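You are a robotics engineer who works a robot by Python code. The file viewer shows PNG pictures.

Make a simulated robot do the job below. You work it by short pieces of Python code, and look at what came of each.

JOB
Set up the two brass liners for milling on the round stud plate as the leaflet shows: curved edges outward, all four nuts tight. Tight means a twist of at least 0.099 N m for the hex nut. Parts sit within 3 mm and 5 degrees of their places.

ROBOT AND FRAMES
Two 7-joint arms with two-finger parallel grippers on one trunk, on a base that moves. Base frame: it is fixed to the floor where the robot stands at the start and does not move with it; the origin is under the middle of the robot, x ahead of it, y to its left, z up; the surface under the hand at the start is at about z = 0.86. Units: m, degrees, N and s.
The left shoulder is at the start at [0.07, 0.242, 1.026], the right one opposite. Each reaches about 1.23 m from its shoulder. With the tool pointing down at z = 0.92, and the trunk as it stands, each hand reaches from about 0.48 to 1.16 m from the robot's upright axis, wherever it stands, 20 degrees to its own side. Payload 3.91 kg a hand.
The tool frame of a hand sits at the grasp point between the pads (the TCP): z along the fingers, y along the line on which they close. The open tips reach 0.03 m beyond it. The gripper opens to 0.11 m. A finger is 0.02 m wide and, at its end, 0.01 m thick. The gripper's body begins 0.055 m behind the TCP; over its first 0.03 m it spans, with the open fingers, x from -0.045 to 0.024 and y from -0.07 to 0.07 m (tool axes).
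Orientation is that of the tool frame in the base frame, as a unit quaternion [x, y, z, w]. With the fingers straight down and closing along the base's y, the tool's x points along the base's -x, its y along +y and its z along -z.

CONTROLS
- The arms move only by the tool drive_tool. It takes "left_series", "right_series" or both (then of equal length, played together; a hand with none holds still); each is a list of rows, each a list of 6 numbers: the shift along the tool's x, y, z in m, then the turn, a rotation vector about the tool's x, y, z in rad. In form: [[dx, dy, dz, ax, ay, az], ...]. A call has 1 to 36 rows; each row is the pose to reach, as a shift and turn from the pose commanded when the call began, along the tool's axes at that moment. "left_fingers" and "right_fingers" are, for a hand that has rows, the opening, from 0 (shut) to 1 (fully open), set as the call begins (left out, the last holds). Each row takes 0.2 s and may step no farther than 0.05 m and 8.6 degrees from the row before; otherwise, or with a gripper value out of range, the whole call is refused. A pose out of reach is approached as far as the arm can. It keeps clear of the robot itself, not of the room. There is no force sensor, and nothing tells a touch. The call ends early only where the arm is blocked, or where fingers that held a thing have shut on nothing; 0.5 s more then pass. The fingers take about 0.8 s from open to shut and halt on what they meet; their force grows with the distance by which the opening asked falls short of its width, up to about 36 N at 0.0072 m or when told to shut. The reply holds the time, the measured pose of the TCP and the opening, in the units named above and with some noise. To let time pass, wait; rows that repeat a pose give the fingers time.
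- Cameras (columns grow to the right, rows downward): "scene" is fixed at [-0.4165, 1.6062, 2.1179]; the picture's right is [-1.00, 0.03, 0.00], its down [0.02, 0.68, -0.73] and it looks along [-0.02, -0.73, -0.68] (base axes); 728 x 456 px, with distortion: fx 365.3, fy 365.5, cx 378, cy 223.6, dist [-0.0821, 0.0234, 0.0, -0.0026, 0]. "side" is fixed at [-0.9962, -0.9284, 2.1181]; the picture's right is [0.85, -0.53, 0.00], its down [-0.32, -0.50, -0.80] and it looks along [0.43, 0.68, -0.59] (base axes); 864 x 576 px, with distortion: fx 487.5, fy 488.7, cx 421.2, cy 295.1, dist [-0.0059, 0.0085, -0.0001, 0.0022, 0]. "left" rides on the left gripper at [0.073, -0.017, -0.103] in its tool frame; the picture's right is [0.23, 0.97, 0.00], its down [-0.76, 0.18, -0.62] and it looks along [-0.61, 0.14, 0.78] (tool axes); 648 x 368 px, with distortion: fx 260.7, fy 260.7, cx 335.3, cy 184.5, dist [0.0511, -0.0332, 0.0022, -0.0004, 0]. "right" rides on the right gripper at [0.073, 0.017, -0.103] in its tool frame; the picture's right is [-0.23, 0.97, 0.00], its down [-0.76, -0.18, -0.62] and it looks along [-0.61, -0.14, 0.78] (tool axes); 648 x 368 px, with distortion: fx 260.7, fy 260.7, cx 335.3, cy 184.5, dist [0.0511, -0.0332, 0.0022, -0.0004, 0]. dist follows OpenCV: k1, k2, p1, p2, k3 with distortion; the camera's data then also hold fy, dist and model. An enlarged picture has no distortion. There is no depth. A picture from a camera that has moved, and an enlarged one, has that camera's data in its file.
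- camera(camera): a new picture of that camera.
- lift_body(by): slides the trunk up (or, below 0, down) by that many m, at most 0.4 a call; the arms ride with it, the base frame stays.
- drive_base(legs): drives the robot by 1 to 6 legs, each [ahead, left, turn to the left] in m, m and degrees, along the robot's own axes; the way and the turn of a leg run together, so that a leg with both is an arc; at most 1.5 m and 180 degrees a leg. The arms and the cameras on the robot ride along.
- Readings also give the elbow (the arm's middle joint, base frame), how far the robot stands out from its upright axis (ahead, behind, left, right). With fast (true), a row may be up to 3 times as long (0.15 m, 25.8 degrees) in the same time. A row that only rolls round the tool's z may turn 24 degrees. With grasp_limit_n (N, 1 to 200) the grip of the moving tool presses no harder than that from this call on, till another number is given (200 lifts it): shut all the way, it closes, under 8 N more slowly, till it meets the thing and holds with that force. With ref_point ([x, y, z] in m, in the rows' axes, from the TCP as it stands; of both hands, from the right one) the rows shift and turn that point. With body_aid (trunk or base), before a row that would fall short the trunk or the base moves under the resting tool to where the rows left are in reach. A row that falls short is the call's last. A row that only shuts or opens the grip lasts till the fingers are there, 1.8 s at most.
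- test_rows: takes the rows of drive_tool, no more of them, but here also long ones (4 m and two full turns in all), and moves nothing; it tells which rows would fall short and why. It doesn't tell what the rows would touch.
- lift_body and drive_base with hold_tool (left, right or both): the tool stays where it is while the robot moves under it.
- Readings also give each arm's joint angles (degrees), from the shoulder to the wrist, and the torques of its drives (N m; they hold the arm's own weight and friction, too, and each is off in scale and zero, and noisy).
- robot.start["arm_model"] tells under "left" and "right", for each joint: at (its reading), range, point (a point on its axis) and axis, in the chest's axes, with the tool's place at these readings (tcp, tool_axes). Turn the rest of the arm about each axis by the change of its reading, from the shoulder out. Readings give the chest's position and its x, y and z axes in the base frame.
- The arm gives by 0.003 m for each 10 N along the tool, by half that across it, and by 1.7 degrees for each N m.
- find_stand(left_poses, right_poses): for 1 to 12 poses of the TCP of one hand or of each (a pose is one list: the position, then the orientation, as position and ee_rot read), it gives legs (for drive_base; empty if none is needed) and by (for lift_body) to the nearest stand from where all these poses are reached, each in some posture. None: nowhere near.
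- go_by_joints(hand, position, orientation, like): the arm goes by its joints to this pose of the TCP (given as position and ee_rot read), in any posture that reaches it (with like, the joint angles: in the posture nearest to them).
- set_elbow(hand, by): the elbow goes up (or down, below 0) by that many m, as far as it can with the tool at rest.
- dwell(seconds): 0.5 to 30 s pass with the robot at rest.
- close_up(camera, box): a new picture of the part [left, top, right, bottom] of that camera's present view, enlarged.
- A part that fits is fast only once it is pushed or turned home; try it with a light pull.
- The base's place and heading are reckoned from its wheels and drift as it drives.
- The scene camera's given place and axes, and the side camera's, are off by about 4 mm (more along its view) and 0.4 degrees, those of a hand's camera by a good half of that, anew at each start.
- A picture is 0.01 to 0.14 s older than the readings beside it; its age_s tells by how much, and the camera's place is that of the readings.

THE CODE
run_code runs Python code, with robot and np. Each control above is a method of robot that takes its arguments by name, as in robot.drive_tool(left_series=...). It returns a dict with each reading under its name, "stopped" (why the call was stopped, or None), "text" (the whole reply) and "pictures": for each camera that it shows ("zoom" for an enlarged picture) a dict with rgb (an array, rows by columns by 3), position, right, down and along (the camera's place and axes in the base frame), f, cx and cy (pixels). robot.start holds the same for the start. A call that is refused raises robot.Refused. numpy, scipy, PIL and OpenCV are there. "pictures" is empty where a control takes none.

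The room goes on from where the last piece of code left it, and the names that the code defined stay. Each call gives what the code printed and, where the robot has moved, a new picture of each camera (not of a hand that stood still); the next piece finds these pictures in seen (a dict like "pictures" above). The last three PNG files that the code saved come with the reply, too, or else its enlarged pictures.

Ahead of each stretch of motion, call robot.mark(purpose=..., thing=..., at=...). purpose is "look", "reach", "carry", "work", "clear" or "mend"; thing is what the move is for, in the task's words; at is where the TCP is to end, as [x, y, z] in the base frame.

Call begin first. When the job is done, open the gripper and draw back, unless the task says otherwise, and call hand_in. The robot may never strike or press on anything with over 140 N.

Request:
begin()

```text
The code runs in /workdir/runs/start0.
time: 0.0
left_position: [0.8242, 0.3258, 1.117]
left_ee_rot: [0.0, 1.0, 0.0, -0.001]
left_width: 0.1102
left_joint angles: [98.2, 46.4, -70.2, 88.2, 95.0, -115.4, 43.9]
left_joint torques: [43.97, -5.5, 18.87, 1.21, -0.46, 0.41, -0.43]
left_elbow: [0.4613, 0.6097, 1.0942]
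right_position: [0.758, -0.2112, 1.2193]
right_ee_rot: [0.0, 1.0, 0.0, 0.001]
right_width: 0.1099
right_joint angles: [111.1, 40.5, -77.0, 91.3, -72.1, 115.3, -123.2]
right_joint torques: [52.04, -7.08, 5.87, -1.68, 0.13, -0.05, -0.24]
right_elbow: [0.472, -0.5678, 1.1925]
trunk travel left (down, up): [-0.471, 0.469]
robot x, y, heading: [0.0002, 0.0009, -0.0]
stands out: [0.891, 0.27, 0.705, 0.657]
chest position: [0.0096, 0.0011, 1.0256]
chest axes: [[0.9999, 0.0, -0.0103], [0.0, 1.0, -0.0006], [0.0103, 0.0006, 0.9999]]
at 0 s; pictures: scene, right, left, side
```

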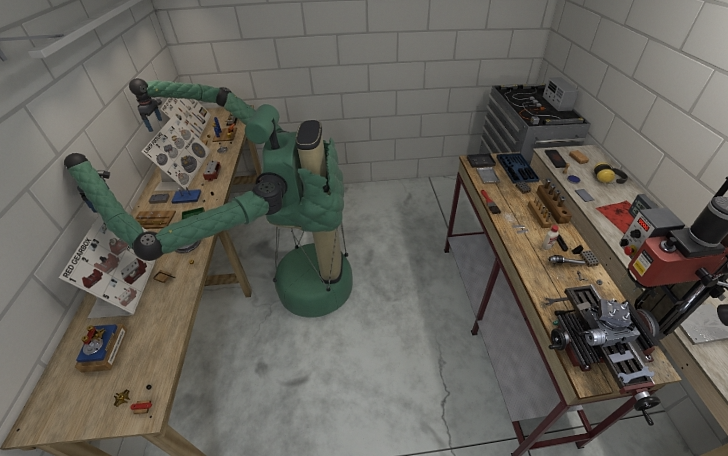

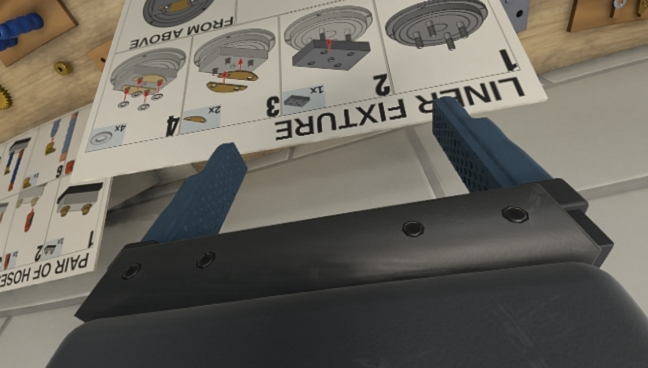

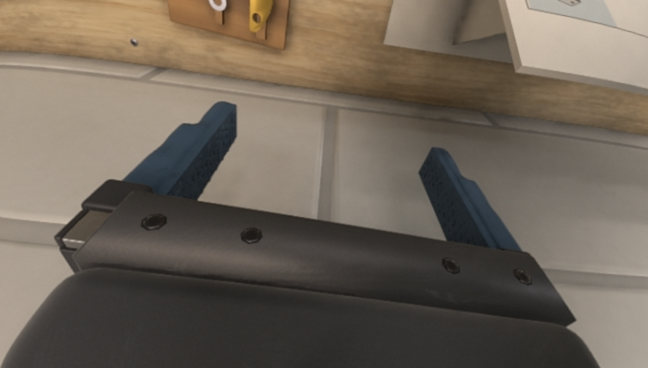

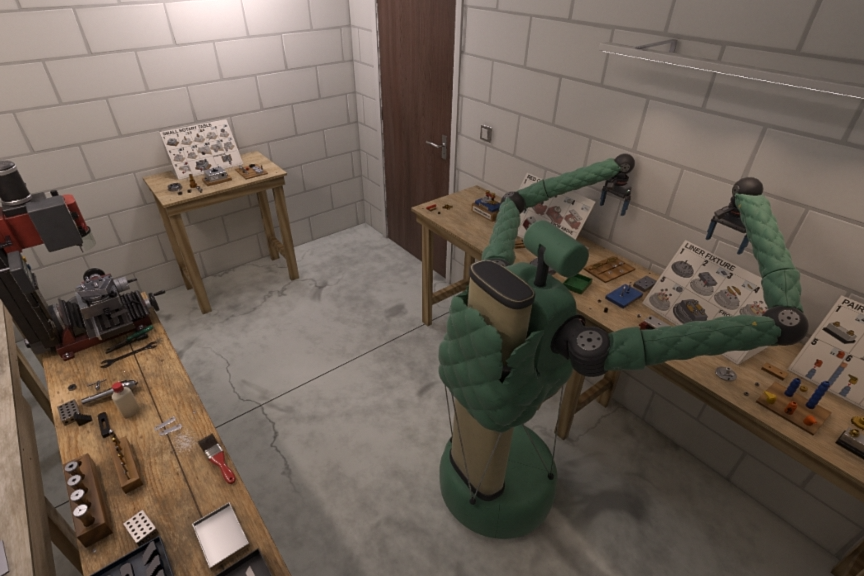

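```python
from PIL import Image
import cv2, json
def save(p,name,scale=1):
    im=Image.fromarray(np.asarray(p['rgb']).astype('uint8'))
    if scale!=1: im=im.resize((int(im.width*scale),int(im.height*scale)),Image.LANCZOS)
    im.save(name)
def zoom(cam,box,name=None):
    r=robot.close_up(camera=cam,box=box)
    p=r['pictures']['zoom']
    if name: save(p,name)
    return p
a=zoom('side',[630,225,790,365],'a.png')
b=zoom('side',[540,230,690,340],'b.png')
c=zoom('scene',[120,130,250,270],'c.png')
print(a['rgb'].shape,{k:v for k,v in a.items() if k!='rgb'})
print(robot.start.keys())
print(robot.start['arm_model'])
```

```text
(576, 864, 3) {'position': array([-0.9962, -0.9284,  2.1181]), 'right': array([ 0.8471, -0.5314,  0.    ]), 'down': array([-0.3155, -0.5029, -0.8047]), 'along': array([ 0.4276,  0.6816, -0.5937]), 'f': 2012.8, 'cx': -756.4, 'cy': 288.2, 'age_s': 0.019}
dict_keys(['stopped', 'text', 'time', 'left_position', 'left_ee_rot', 'left_width', 'left_joint angles', 'left_joint torques', 'left_elbow', 'right_position', 'right_ee_rot', 'right_width', 'right_joint angles', 'right_joint torques', 'right_elbow', 'trunk travel left (down, up)', 'robot x, y, heading', 'stands out', 'chest position', 'chest axes', 'pictures', 'arm_model'])
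{'left': {'at': [98.22, 46.39, -70.24, 88.19, 94.97, -115.41, 43.86], 'range': [[-66.0, 170.0], [-23.0, 147.0], [-147.0, 147.0], [2.0, 144.0], [-164.0, 164.0], [-115.0, 115.0], [-172.0, 172.0]], 'point': [[0.0594, 0.1553, 0.0015], [0.0594, 0.2419, 0.0015], [0.17, 0.3594, 0.0187], [0.4511, 0.6094, 0.0751], [0.5783, 0.537, 0.149], [0.7966, 0.3244, 0.2988], [0.7976, 0.3245, 0.2438]], 'axis': [[0.0, -1.0, -0.0006], [-0.1531, -0.0006, 0.9882], [-0.6816, -0.724, -0.1061], [0.386, -0.2326, -0.8927], [-0.6429, 0.6261, -0.4411], [-0.6925, -0.7213, -0.0144], [-0.0196, -0.0011, 0.9998]], 'slides': [False, False, False, False, False, False, False], 'tcp': [0.8003, 0.3246, 0.1088], 'tool_axes': [[-0.9998, -0.0003, -0.0196], [-0.0004, 1.0, 0.0011], [0.0196, 0.0011, -0.9998]]}, 'right': {'at': [111.13, 40.48, -76.96, 91.35, -72.14, 115.32, -123.22], 'range': [[-66.0, 170.0], [-23.0, 147.0], [-147.0, 147.0], [2.0, 144.0], [-164.0, 164.0], [-115.0, 115.0], [-172.0, 172.0]], 'point': [[0.0594, -0.1565, 0.0013], [0.0594, -0.2431, 0.0012], [0.174, -0.3485, 0.0468], [0.4603, -0.5668, 0.1697], [0.5648, -0.4695, 0.2504], [0.7302, -0.2129, 0.3989], [0.7312, -0.2129, 0.3439]], 'axis': [[0.0, -1.0, -0.0006], [0.37, 0.0006, -0.929], [0.7066, -0.6493, 0.2811], [-0.4966, -0.1722, 0.8507], [0.4872, 0.7558, 0.4374], [-0.836, 0.5485, -0.0165], [0.0198, 0.0, -0.9998]], 'slides': [False, False, False, False, False, False, False], 'tcp': [0.7339, -0.2129, 0.2089], 'tool_axes': [[-0.9998, 0.0008, -0.0198], [0.0008, 1.0, 0.0], [0.0198, 0.0, -0.9998]]}}
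at 0 s; pictures: a.png, b.png, c.png
```

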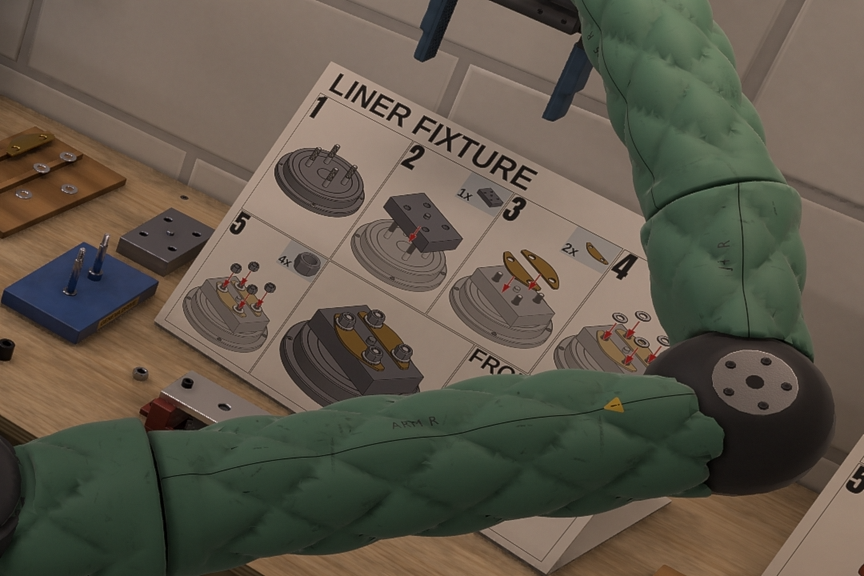

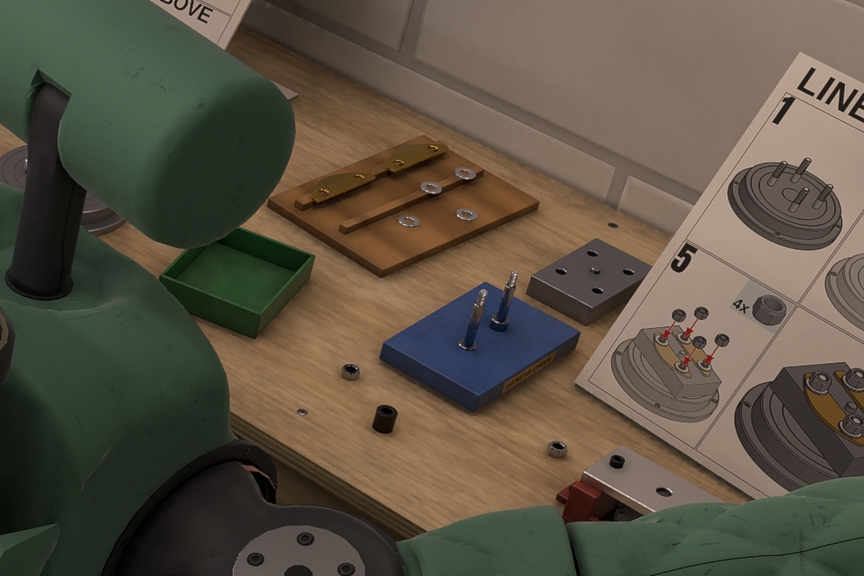

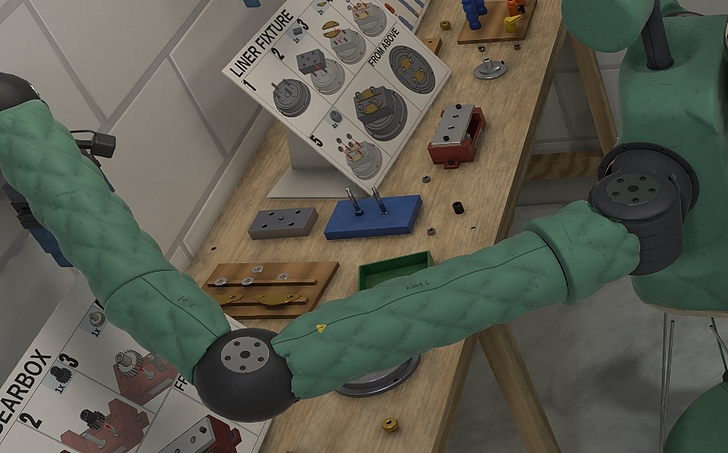

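```python
a=zoom('side',[640,235,730,300],'a.png')
b=zoom('side',[640,275,730,335],'b.png')
c=zoom('scene',[135,130,215,195],'c.png')
```

```text
at 0 s; pictures: a.png, b.png, c.png
```

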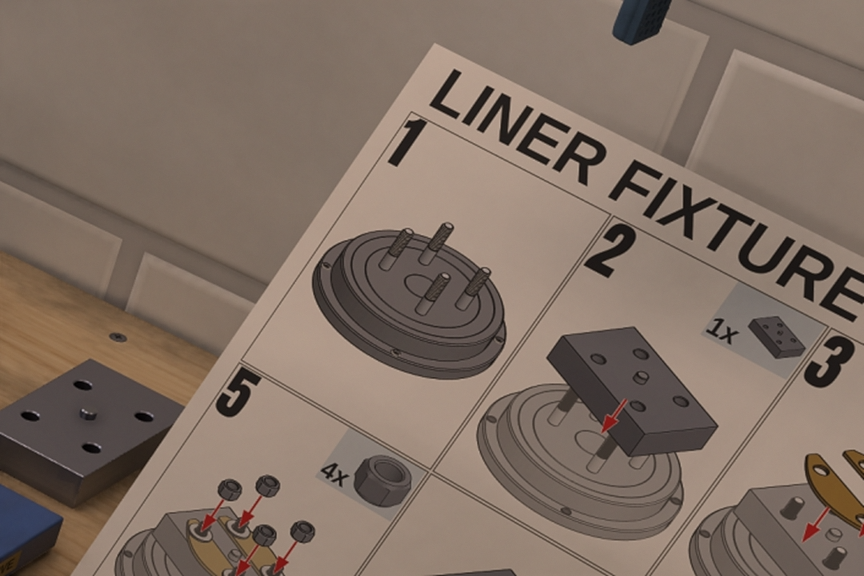

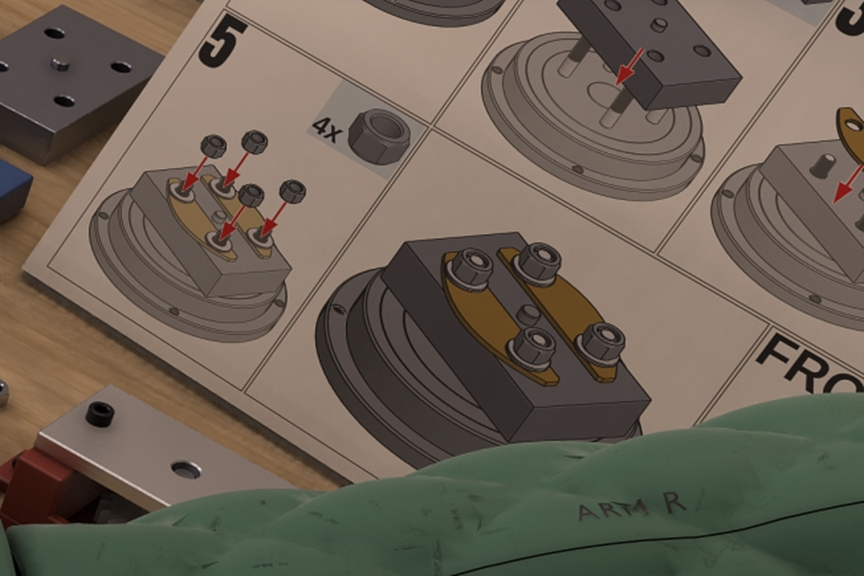

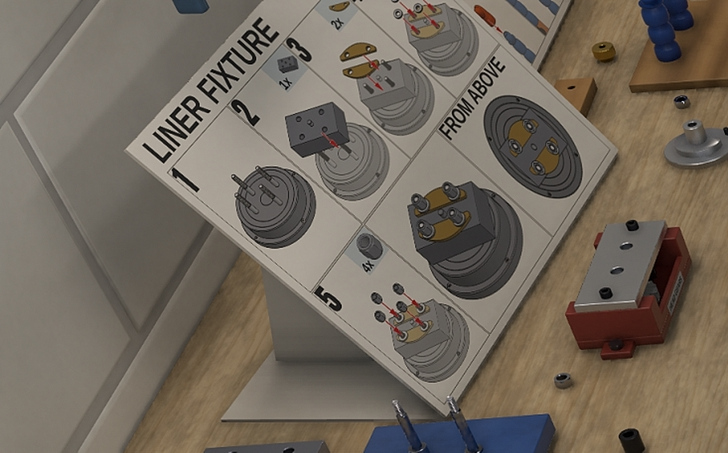

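```python
a=zoom('right',[70,0,310,160]); Image.fromarray(a['rgb'][::-1,::-1]).save('a.png')
b=zoom('right',[270,0,510,130]); Image.fromarray(b['rgb'][::-1,::-1]).save('b.png')
c=zoom('left',[150,0,310,90],'c.png')
```

```text
at 0 s; pictures: a.png, b.png, c.png
```

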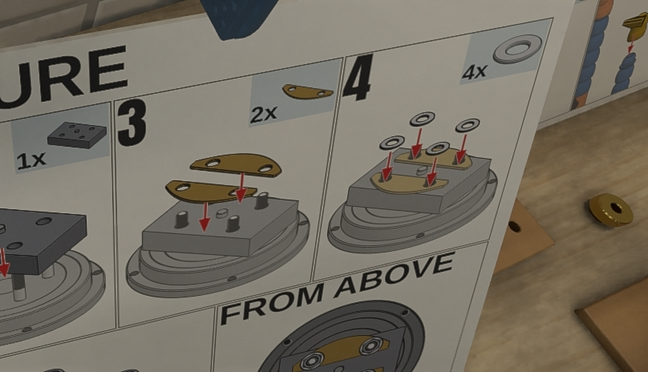

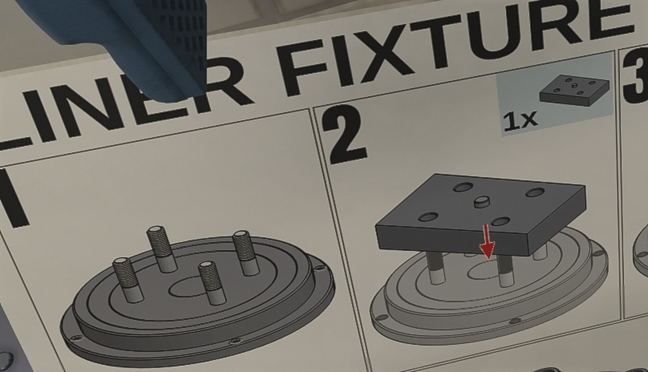

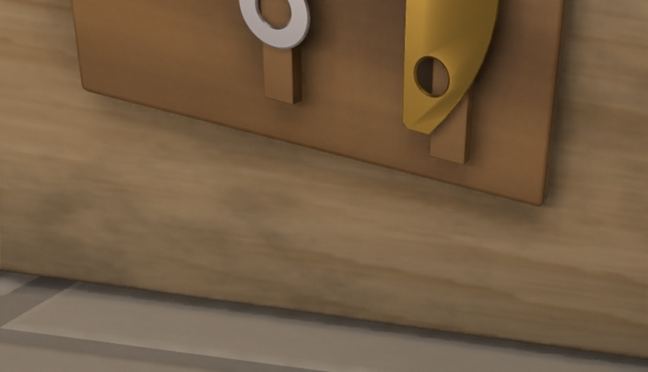

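```python
a=zoom('scene',[135,175,235,240],'a.png')
b=zoom('scene',[130,220,230,290],'b.png')
c=zoom('scene',[170,110,270,180],'c.png')
```

```text
at 0 s; pictures: a.png, b.png, c.png
```

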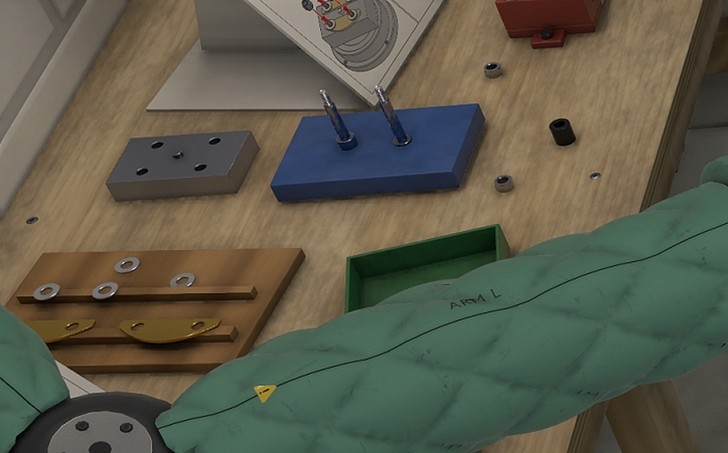

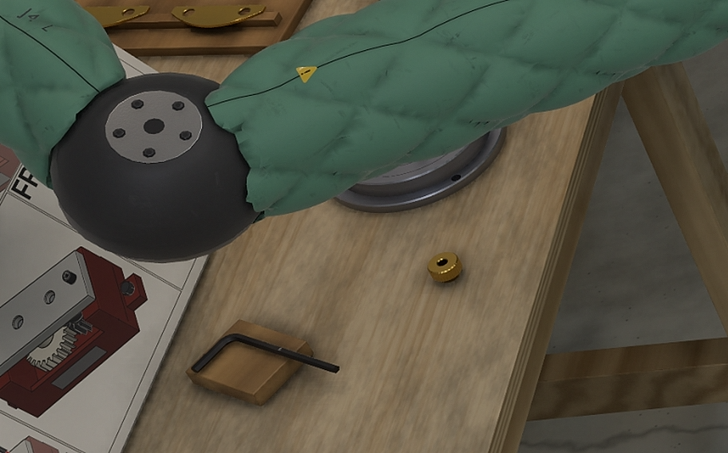

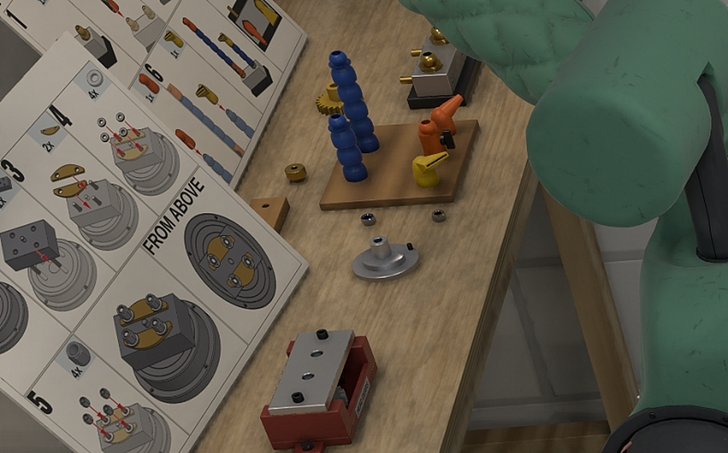

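```python
from scipy.spatial.transform import Rotation as Rot
def K_of(p):
    return np.array([[p['f'],0,p['cx']],[0,p.get('fy',p['f']),p['cy']],[0,0,1.]])
def Rc(p): return np.stack([p['right'],p['down'],p['along']],1)
def ray(p,uv):
    uv=np.array(uv,float).reshape(-1,1,2)
    d=np.array(p['dist'],float) if p.get('dist') is not None else None
    n=cv2.undistortPoints(uv,K_of(p),d).reshape(-1,2)
    v=np.c_[n,np.ones(len(n))]@Rc(p).T
    v/=np.linalg.norm(v,axis=1,keepdims=True)
    return v[0] if len(v)==1 else v
def hit(p,uv,z):
    v=np.atleast_2d(ray(p,uv)); o=np.array(p['position'])
    r=o+v*((z-o[2])/v[:,2:3])
    return r[0] if len(r)==1 else r
def proj(p,X):
    X=np.atleast_2d(np.array(X,float)); c=(X-np.array(p['position']))@Rc(p)
    d=np.array(p['dist'],float) if p.get('dist') is not None else np.zeros(5)
    uv,_=cv2.projectPoints(c,np.zeros(3),np.zeros(3),K_of(p),d)
    uv=uv.reshape(-1,2)
    return uv[0] if len(uv)==1 else uv
def tri(obs):
    A=np.zeros((3,3));b=np.zeros(3)
    for p,uv in obs:
        v=ray(p,uv);M=np.eye(3)-np.outer(v,v);A+=M;b+=M@np.array(p['position'])
    X=np.linalg.solve(A,b)
    res=[np.linalg.norm(np.cross(X-np.array(p['position']),ray(p,uv))) for p,uv in obs]
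    return X,np.round(res,4)
np.set_printoptions(precision=4,suppress=True,linewidth=150)
S0=robot.start['pictures']
print({k:v for k,v in S0['left'].items() if k!='rgb'})
for n,uv,p in [('nutA',(504,183),a),('nutB',(492,70),a),('nutC',(367,218),c),('nutD',(438,215),c),('block',(178,155),a),('plate',(420,160),b),('liner',(170,327),a)]:
    print(n,hit(p,uv,0.865))
def zoomat(cam,X,w,name=None,pic=None):
    p=pic or robot.camera(camera=cam)['pictures'][cam]
    u,v=proj(p,X); H,W=p['rgb'].shape[:2]; h=w*H/W
    l=min(max(u-w/2,0),W-w); t=min(max(v-h/2,0),H-h)
    return zoom(cam,[float(l),float(t),float(l+w),float(t+h)],name)
z1=zoom('side',[700,350,790,410],'a.png')
z2=zoom('side',[500,225,600,295],'b.png')
z3=zoom('side',[570,245,660,305],'c.png')
```

```text
{'position': array([0.75  , 0.3085, 1.2199]), 'right': array([-0.2279,  0.9737,  0.0016]), 'down': array([0.7624, 0.1774, 0.6223]), 'along': array([ 0.6057,  0.143 , -0.7827]), 'f': 260.7, 'cx': 335.3, 'cy': 184.5, 'fy': 260.7, 'dist': array([ 0.0511, -0.0332,  0.0022, -0.0004,  0.    ]), 'model': 'radial', 'age_s': 0.016}
nutA [0.4923 0.046  0.865 ]
nutB [ 0.5511 -0.1061  0.865 ]
nutC [ 0.5862 -0.5718  0.865 ]
nutD [ 0.5119 -0.5759  0.865 ]
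block [0.7676 0.0021 0.865 ]
plate [0.4649 0.3822 0.865 ]
liner [0.6871 0.2102 0.865 ]
at 0 s; pictures: a.png, b.png, c.png
```

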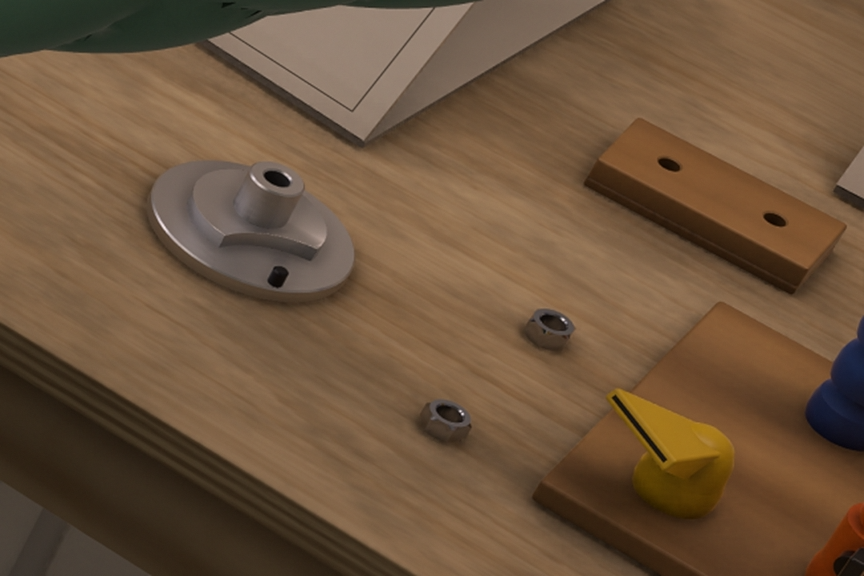

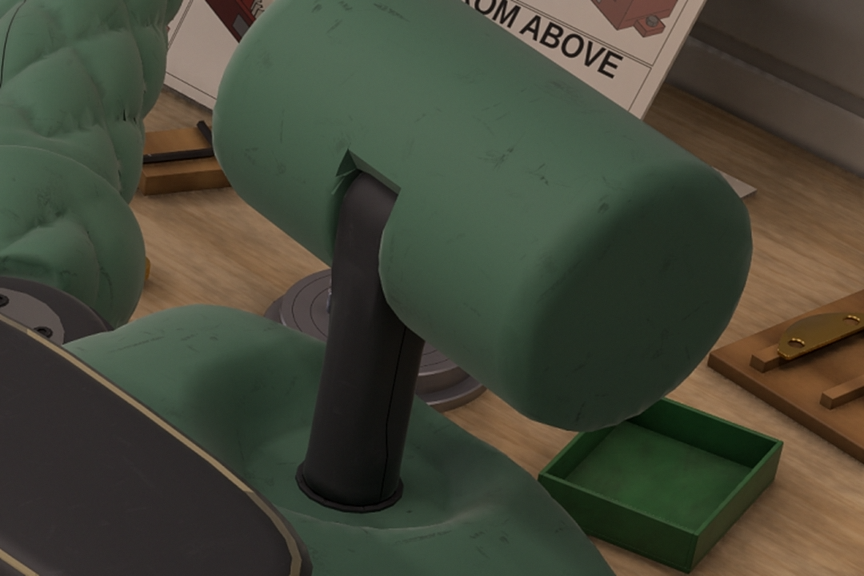

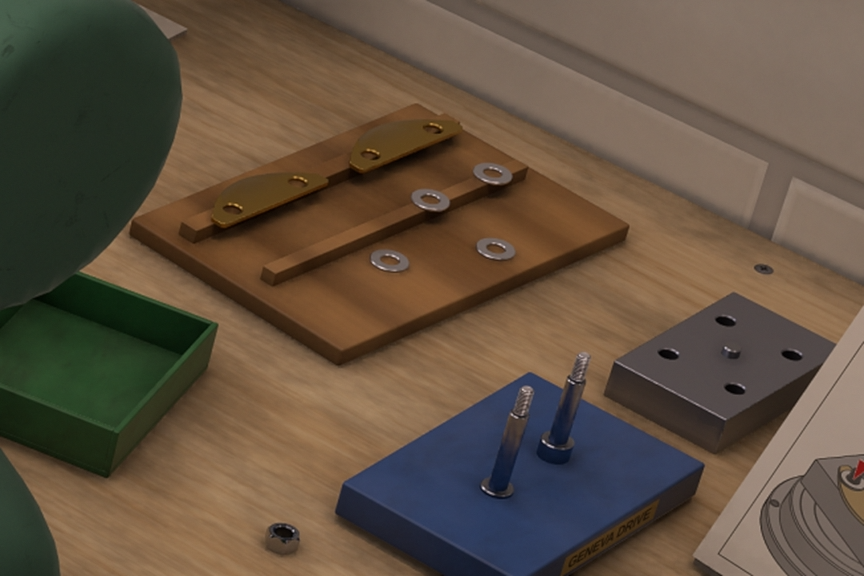

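```python
s1=zoom('scene',[132,185,192,235],'a.png')
s2=zoom('side',[590,270,670,330],'b.png')
s3=zoom('scene',[165,140,215,180],'c.png')
for p in (s1,s2,s3): print(p['f'],p['cx'],p['cy'])
```

```text
3207.5 2306.7 349.9
4698.5 -1576.2 240.9
3976.7 2452.3 934.9
at 0 s; pictures: a.png, b.png, c.png
```

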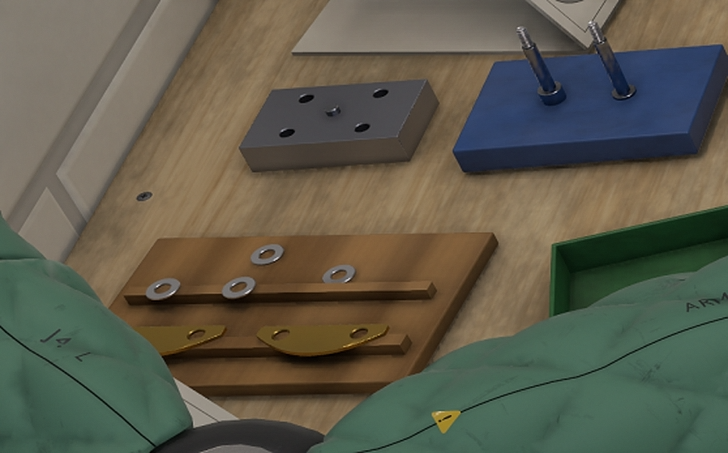

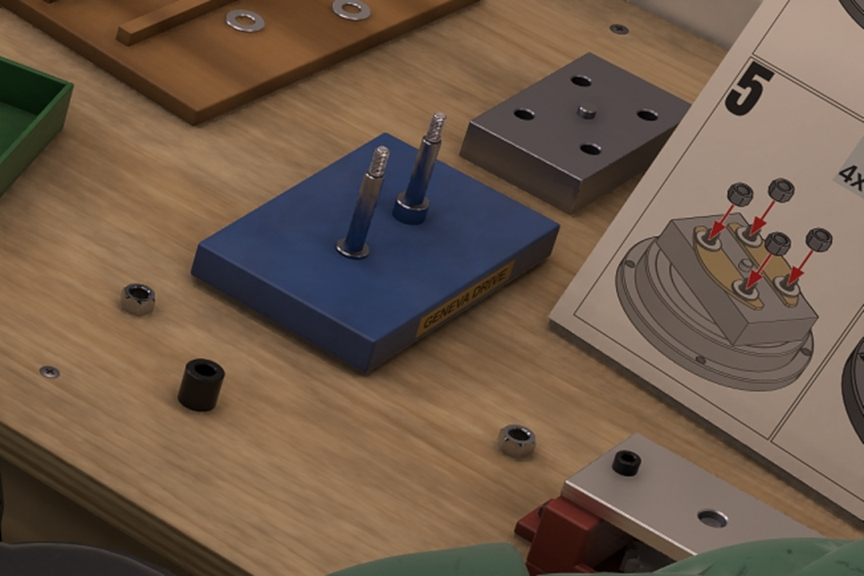

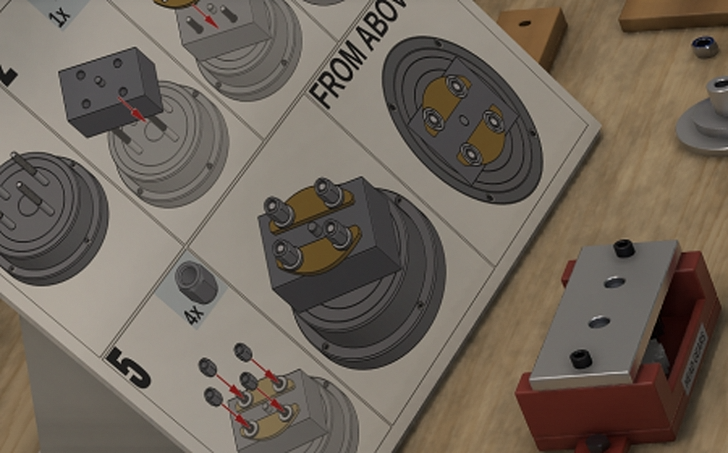

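```python
pairs={'h_far_left':((287,132),(581,80)),'h_far_right':((306,98),(647,115)),'h_near_left':((362,127),(525,114)),'h_near_right':((380,93),(591,149)),
'c_near_left':((398,137),(470,122)),'c_near_right':((428,80),(580,178)),'c_far_left':((240,147),(589,53)),'cb_near_left':((408,161),(461,154)),'screw':((144,196),(619,29)),
'pin1':((520,28),(438,115)),'pin2':((594,24),(382,149))}
for k,(u,v) in pairs.items(): print(k,*tri([(s1,u),(s2,v)]))
pairs={'w_rail_far':((163,289),(492,173)),'w_rail_near':((238,287),(430,199)),'w_flat_far':((267,254),(495,248)),'w_flat_near':((339,274),(389,260)),
'l1_near':((364,332),(232,208)),'l1_far':((280,334),(298,181)),'l2_near':((197,333),(371,153)),'board_nr':((493,233),(339,351)),'rail_end':((431,283),(271,275))}
for k,(u,v) in pairs.items(): print(k,*tri([(s1,u),(z3,v)]))
print('nutA',*tri([(a,(504,181)),(s2,(139,294))]))
print('nutB',*tri([(a,(492,67)),(s2,(518,435))]))
print('nutC',*tri([(c,(367,216)),(z1,(552,323))]))
print('nutD',*tri([(c,(438,213)),(z1,(448,414))]))
print('screw',*tri([(a,(595,176)),(s2,(49,371))]))
print('leaflet corner low left',*tri([(a,(374,106)),(s2,(549,320))]))
print('leaflet top left',*tri([(S0['scene'],(141,151)),(S0['side'],(686,239))]))
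print(hit(b,[(335,199),(380,211),(440,203),(490,170),(505,130),(456,177)],0.866))
print(hit(z2,[(265,315),(440,411),(485,388)],0.866))
```

```text
h_far_left [0.7725 0.049  0.8954] [0.0104 0.0104]
h_far_right [0.7752 0.0154 0.895 ] [0.0101 0.0101]
h_near_left [0.729  0.0453 0.895 ] [0.0102 0.0102]
h_near_right [0.7316 0.0118 0.8948] [0.01 0.01]
c_near_left [0.7037 0.0549 0.8943] [0.0101 0.0101]
c_near_right [ 0.7075 -0.0005  0.8952] [0.0105 0.0105]
c_far_left [0.7953 0.0619 0.8947] [0.0103 0.0103]
cb_near_left [0.705  0.0553 0.8759] [0.0103 0.0103]
screw [0.852  0.0829 0.8755] [0.0107 0.0107]
pin1 [0.6213 0.022  0.9492] [0.009 0.009]
pin2 [0.5794 0.018  0.9488] [0.0098 0.0098]
w_rail_far [0.784 0.19  0.894] [0.0109 0.0109]
w_rail_near [0.7408 0.1903 0.8943] [0.0105 0.0105]
w_flat_far [0.7439 0.1525 0.8866] [0.0105 0.0105]
w_flat_near [0.6938 0.1722 0.8868] [0.0102 0.0102]
l1_near [0.6516 0.233  0.8962] [0.0111 0.0111]
l1_far [0.6981 0.2333 0.8958] [0.0105 0.0105]
l2_near [0.7457 0.2309 0.8962] [0.011 0.011]
board_nr [0.6193 0.136  0.8844] [0.0096 0.0096]
rail_end [0.6316 0.1888 0.892 ] [0.0094 0.0094]
nutA [0.4918 0.0555 0.8827] [0.0096 0.0096]
nutB [ 0.5498 -0.0962  0.883 ] [0.0091 0.0091]
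nutC [ 0.5811 -0.553   0.8847] [0.0076 0.0076]
nutD [ 0.5079 -0.5574  0.8845] [0.0077 0.0077]
screw [0.4254 0.0438 0.8761] [0.0091 0.0091]
leaflet corner low left [ 0.6315 -0.0493  0.8799] [0.009 0.009]
leaflet top left [ 0.7831 -0.0542  1.1397] [0.01 0.01]
[[0.513  0.4217 0.866 ]
 [0.4751 0.4349 0.866 ]
 [0.4336 0.4281 0.866 ]
 [0.4078 0.3952 0.866 ]
 [0.4105 0.353  0.866 ]
 [0.4309 0.4017 0.866 ]]
[[0.4759 0.4505 0.866 ]
 [0.4909 0.3248 0.866 ]
 [0.5287 0.3283 0.866 ]]
at 0 s; pictures: none, as the robot has not moved
```

```python
g1=zoom('side',[690,175,790,265],'a.png')
g2=zoom('side',[580,150,660,225],'b.png')
g3=zoom('scene',[110,72,190,140],'c.png')
```

```text
at 0 s; pictures: a.png, b.png, c.png
```

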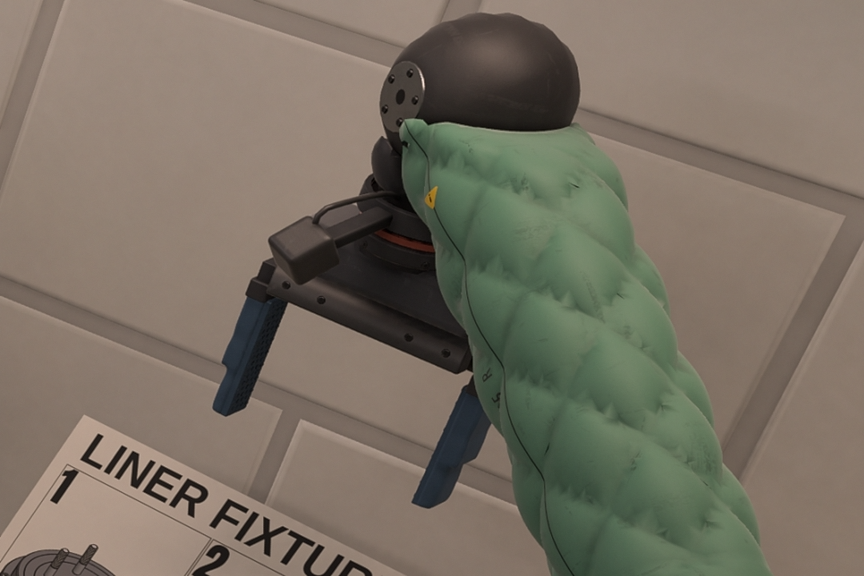

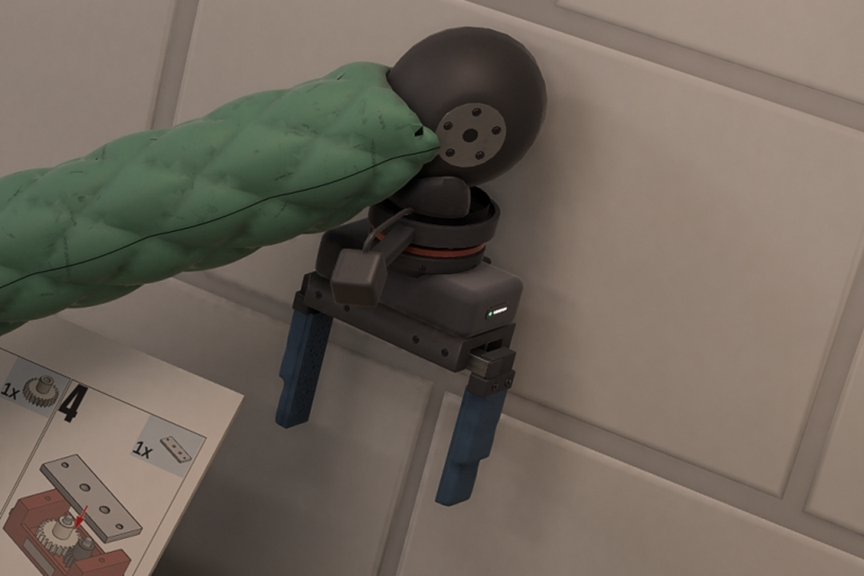

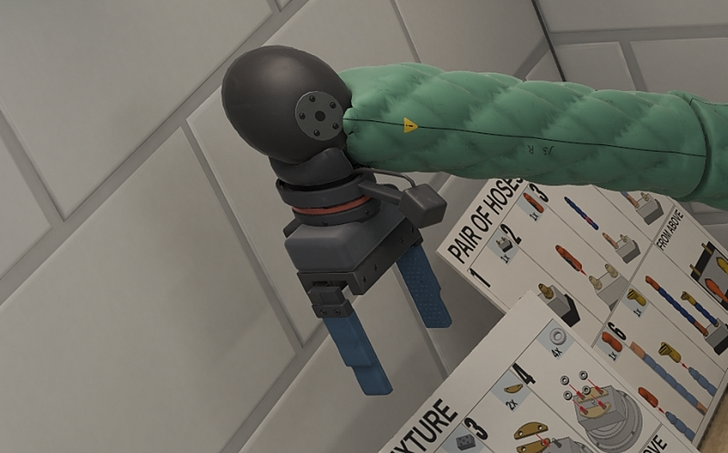

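```python
f1=zoom('left',[100,85,300,205],'a.png')
f2=zoom('left',[380,135,580,255],'b.png')
g4=zoom('scene',[50,145,150,230],'c.png')
```

```text
at 0 s; pictures: a.png, b.png, c.png
```

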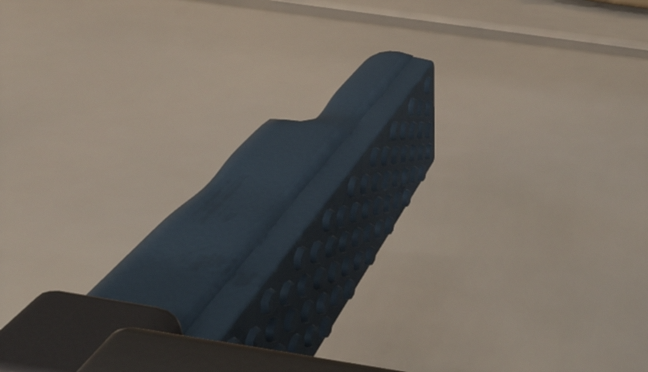

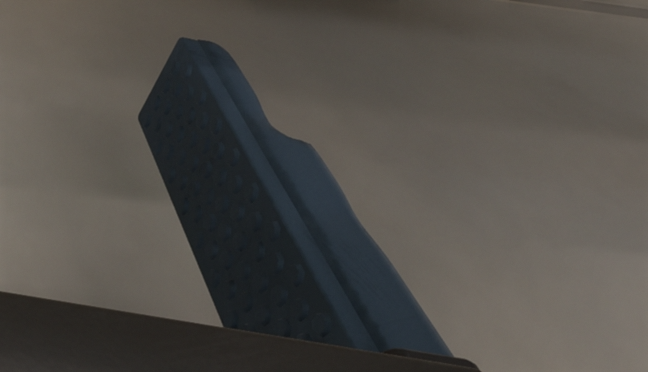

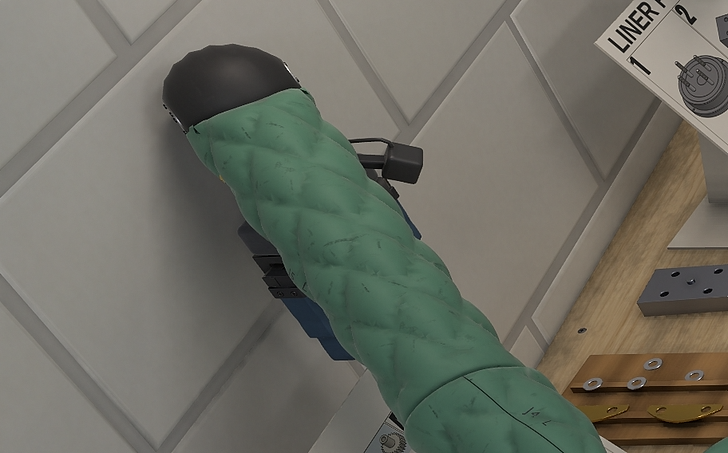

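```python
def Rdown(yaw): # yaw=0: tool x along -X, y along +Y; yaw about base z
    return Rot.from_euler('z',yaw,degrees=True)*Rot.from_quat([0,1,0,0])
def yaw_of(R):
    y=R.as_matrix()[:,1]; return np.degrees(np.arctan2(-y[0],y[1]))
st=robot.start
for h in ('left','right'):
    R=Rot.from_quat(st[h+'_ee_rot']); P=np.array(st[h+'_position'])
    p=S0[h]
    print(h,st[h+'_ee_rot'],'cam in tool',R.inv().apply(p['position']-P), '\n',R.inv().as_matrix()@Rc(p))
R=Rot.from_quat(st['left_ee_rot']); P=np.array(st['left_position'])
print(proj(f1,P+R.apply([[0.01,-0.055,0.03],[-0.01,-0.055,0.03],[0.01,-0.065,0.03]])))
print(proj(f2,P+R.apply([[0.01,0.055,0.03],[-0.01,0.055,0.03],[0.01,0.065,0.03]])))
print('shelf',tri([(S0['scene'],(42,55)),(S0['side'],(603,51))]))
print('bench back edge',hit(S0['left'],[(10,51),(320,93),(640,134)],0.86))
print('gearbox leaflet top corner',tri([(S0['left'],(520,68)),(g2,(243,395))]))
def rel(P0,R0,P,R): return [float(v) for v in np.r_[R0.inv().apply(np.array(P)-P0),(R0.inv()*R).as_rotvec()]]
r=robot.test_rows(left_series=[rel(P,R,[0.753,0.1,1.0],Rdown(-85)),rel(P,R,[0.753,0.025,0.895],Rdown(-85)),rel(P,R,[0.47,0.38,1.0],Rdown(-85))])
print(r['text'])
R=Rot.from_quat(st['right_ee_rot']); P=np.array(st['right_position'])
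r=robot.test_rows(right_series=[rel(P,R,[0.51,-0.57,0.9],Rdown(0)),rel(P,R,[0.47,0.38,1.0],Rdown(60))])
print(r['text'])
q=[0,1,0,0]
print(robot.find_stand(left_poses=[[0.753,0.025,0.895]+q,[0.47,0.38,1.03]+q,[0.47,0.38,0.93]+q,[0.49,0.05,0.89]+q],right_poses=[[0.51,-0.57,0.89]+q,[0.47,0.38,1.0]+q,[0.47,0.38,0.93]+q])['text'])
```

```text
left [0.0, 1.0, 0.0, -0.001] cam in tool [ 0.0744 -0.0173 -0.1028] 
 [[ 0.2279 -0.7612 -0.6073]
 [ 0.9737  0.1774  0.143 ]
 [-0.0011 -0.6238  0.7815]]
right [0.0, 1.0, 0.0, 0.001] cam in tool [ 0.0719  0.0174 -0.1031] 
 [[-0.2287 -0.7632 -0.6042]
 [ 0.9735 -0.1778 -0.144 ]
 [ 0.0024 -0.6212  0.7837]]
[[433.8856  69.1321]
 [433.8613 171.1911]
 [372.549   56.0261]]
[[174.7118  42.849 ]
 [130.6798 125.7947]
 [223.1332  53.1954]]
shelf (array([0.6252, 0.3969, 1.7676]), array([0.0044, 0.0044]))
bench back edge [[ 0.9094 -0.078   0.86  ]
 [ 0.8768  0.3172  0.86  ]
 [ 0.8263  0.8034  0.86  ]]
gearbox leaflet top corner (array([0.7569, 0.3712, 1.1404]), array([0.0058, 0.0058]))
every row is in reach
every row is in reach
legs: []
by: 0.0
at 0 s; pictures: scene, side
```

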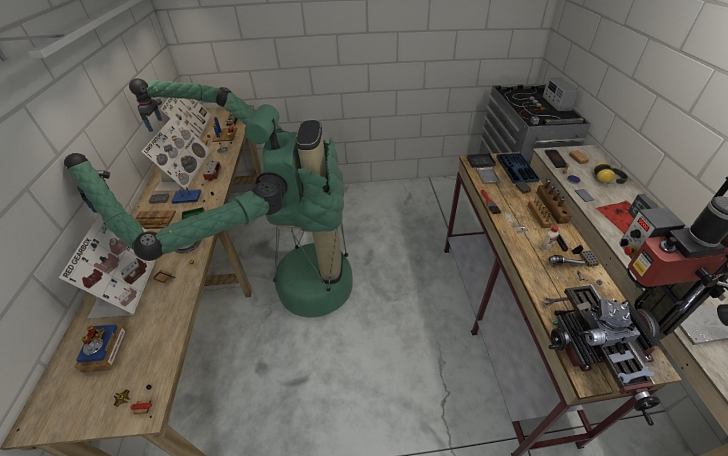

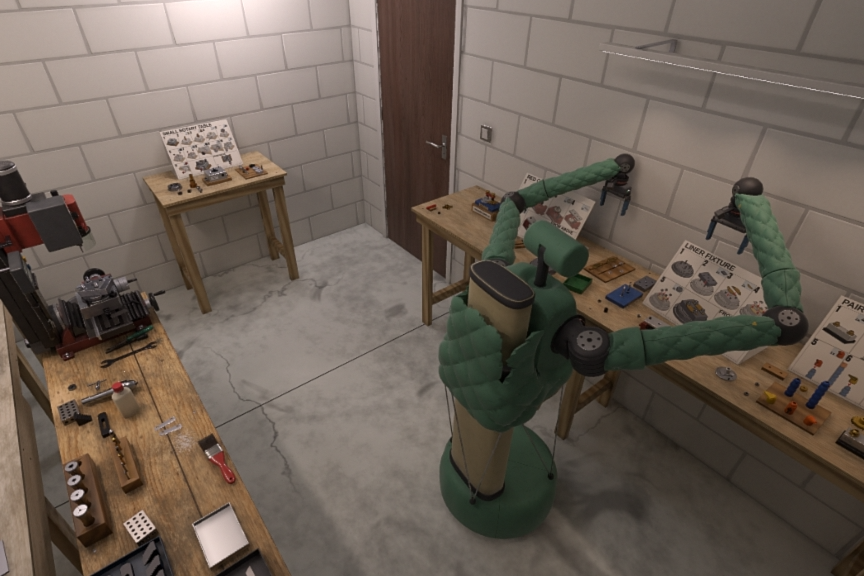

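```python
for i in range(4):
    r=robot.camera(camera='left')
    p=r['pictures']['left']
    print(list(r.keys()),p['position'],p['right'],p['along'])
print(r['text'])
import inspect
print([m for m in dir(robot) if not m.startswith('_')])
```

```text
['stopped', 'text', 'taken', 'pictures'] [0.75   0.3085 1.2199] [-0.2279  0.9737  0.0016] [ 0.6057  0.143  -0.7827]
['stopped', 'text', 'taken', 'pictures'] [0.75   0.3085 1.2199] [-0.2279  0.9737  0.0016] [ 0.6057  0.143  -0.7827]
['stopped', 'text', 'taken', 'pictures'] [0.75   0.3085 1.2199] [-0.2279  0.9737  0.0016] [ 0.6057  0.143  -0.7827]
['stopped', 'text', 'taken', 'pictures'] [0.75   0.3085 1.2199] [-0.2279  0.9737  0.0016] [ 0.6057  0.143  -0.7827]
taken
['Refused', 'start']
at 0 s; pictures: none, as the robot has not moved
```

```python
robot.mark(purpose='reach',thing='spacer block',at=[0.753,0.025,0.895])
r=robot.lift_body(by=0.25,hold_tool='both')
print(r['text']); last=r
```

```text
time: 4.5
left_position: [0.8232, 0.3263, 1.1162]
left_ee_rot: [0.0, 1.0, 0.0, -0.001]
left_width: 0.1102
left_joint angles: [82.8, 51.6, -75.8, 96.9, 86.2, -98.7, 44.4]
left_joint torques: [42.5, 1.25, 20.63, 3.14, -0.45, 0.31, -0.41]
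left_elbow: [0.4328, 0.6421, 1.2394]
right_position: [0.7582, -0.2113, 1.2164]
right_ee_rot: [0.0, 1.0, 0.0, 0.0]
right_width: 0.1099
right_joint angles: [96.5, 47.2, -83.1, 105.4, -83.0, 99.9, -120.9]
right_joint torques: [51.84, -2.31, 8.26, -0.04, 0.23, 0.1, -0.3]
right_elbow: [0.46, -0.611, 1.3273]
trunk travel left (down, up): [-0.721, 0.219]
robot x, y, heading: [0.0002, 0.0009, -0.0]
stands out: [0.884, 0.27, 0.736, 0.7]
chest position: [0.0136, 0.0017, 1.2751]
chest axes: [[0.9999, 0.0, -0.0101], [0.0, 1.0, -0.0005], [0.0101, 0.0005, 0.9999]]
at 4 s; pictures: scene, side
```

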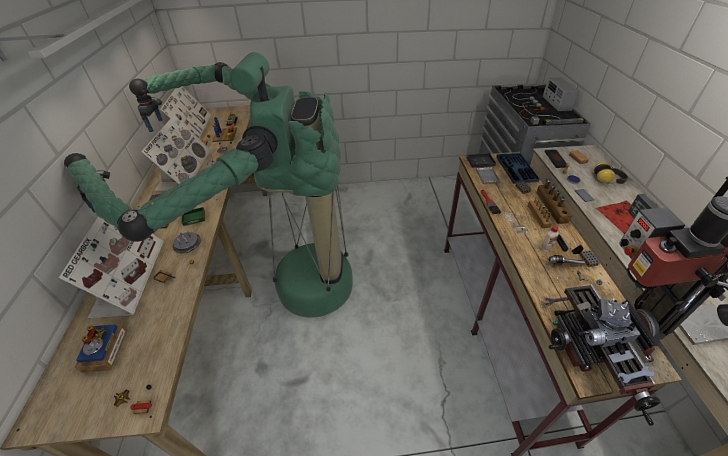

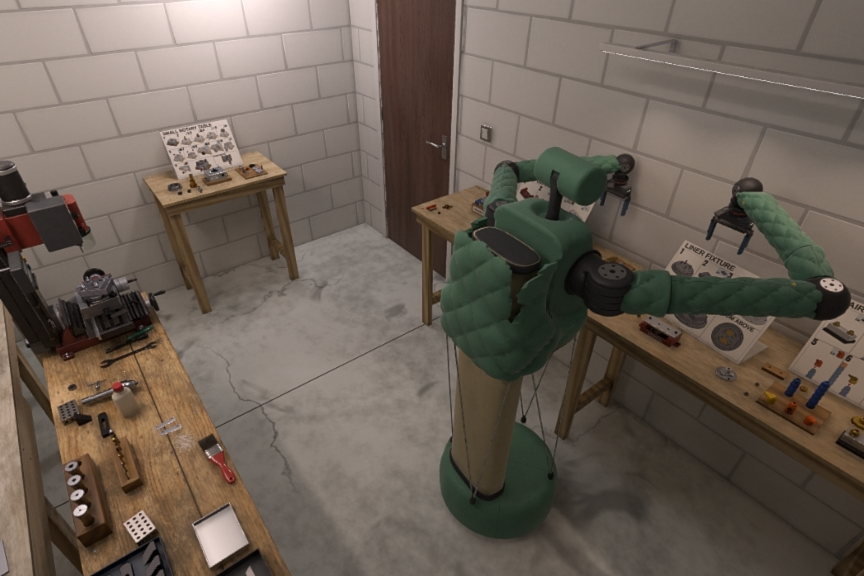

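```python
pl1=zoom('scene',[160,222,214,262],'a.png')
lf=zoom('side',[700,315,760,360],'b.png')
lf2=zoom('side',[665,300,725,340],'c.png')
print(pl1['f'])
p=robot.camera(camera='left')['pictures']['left']
R=Rot.from_quat(r['left_ee_rot']); P=np.array(r['left_position'])
print(R.inv().apply(p['position']-P))
p=robot.camera(camera='right')['pictures']['right']
R=Rot.from_quat(r['right_ee_rot']); P=np.array(r['right_position'])
print(R.inv().apply(p['position']-P))
```

```text
4046.1
[ 0.0732 -0.018  -0.1031]
[ 0.0735  0.0173 -0.1041]
at 4 s; pictures: a.png, b.png, c.png
```

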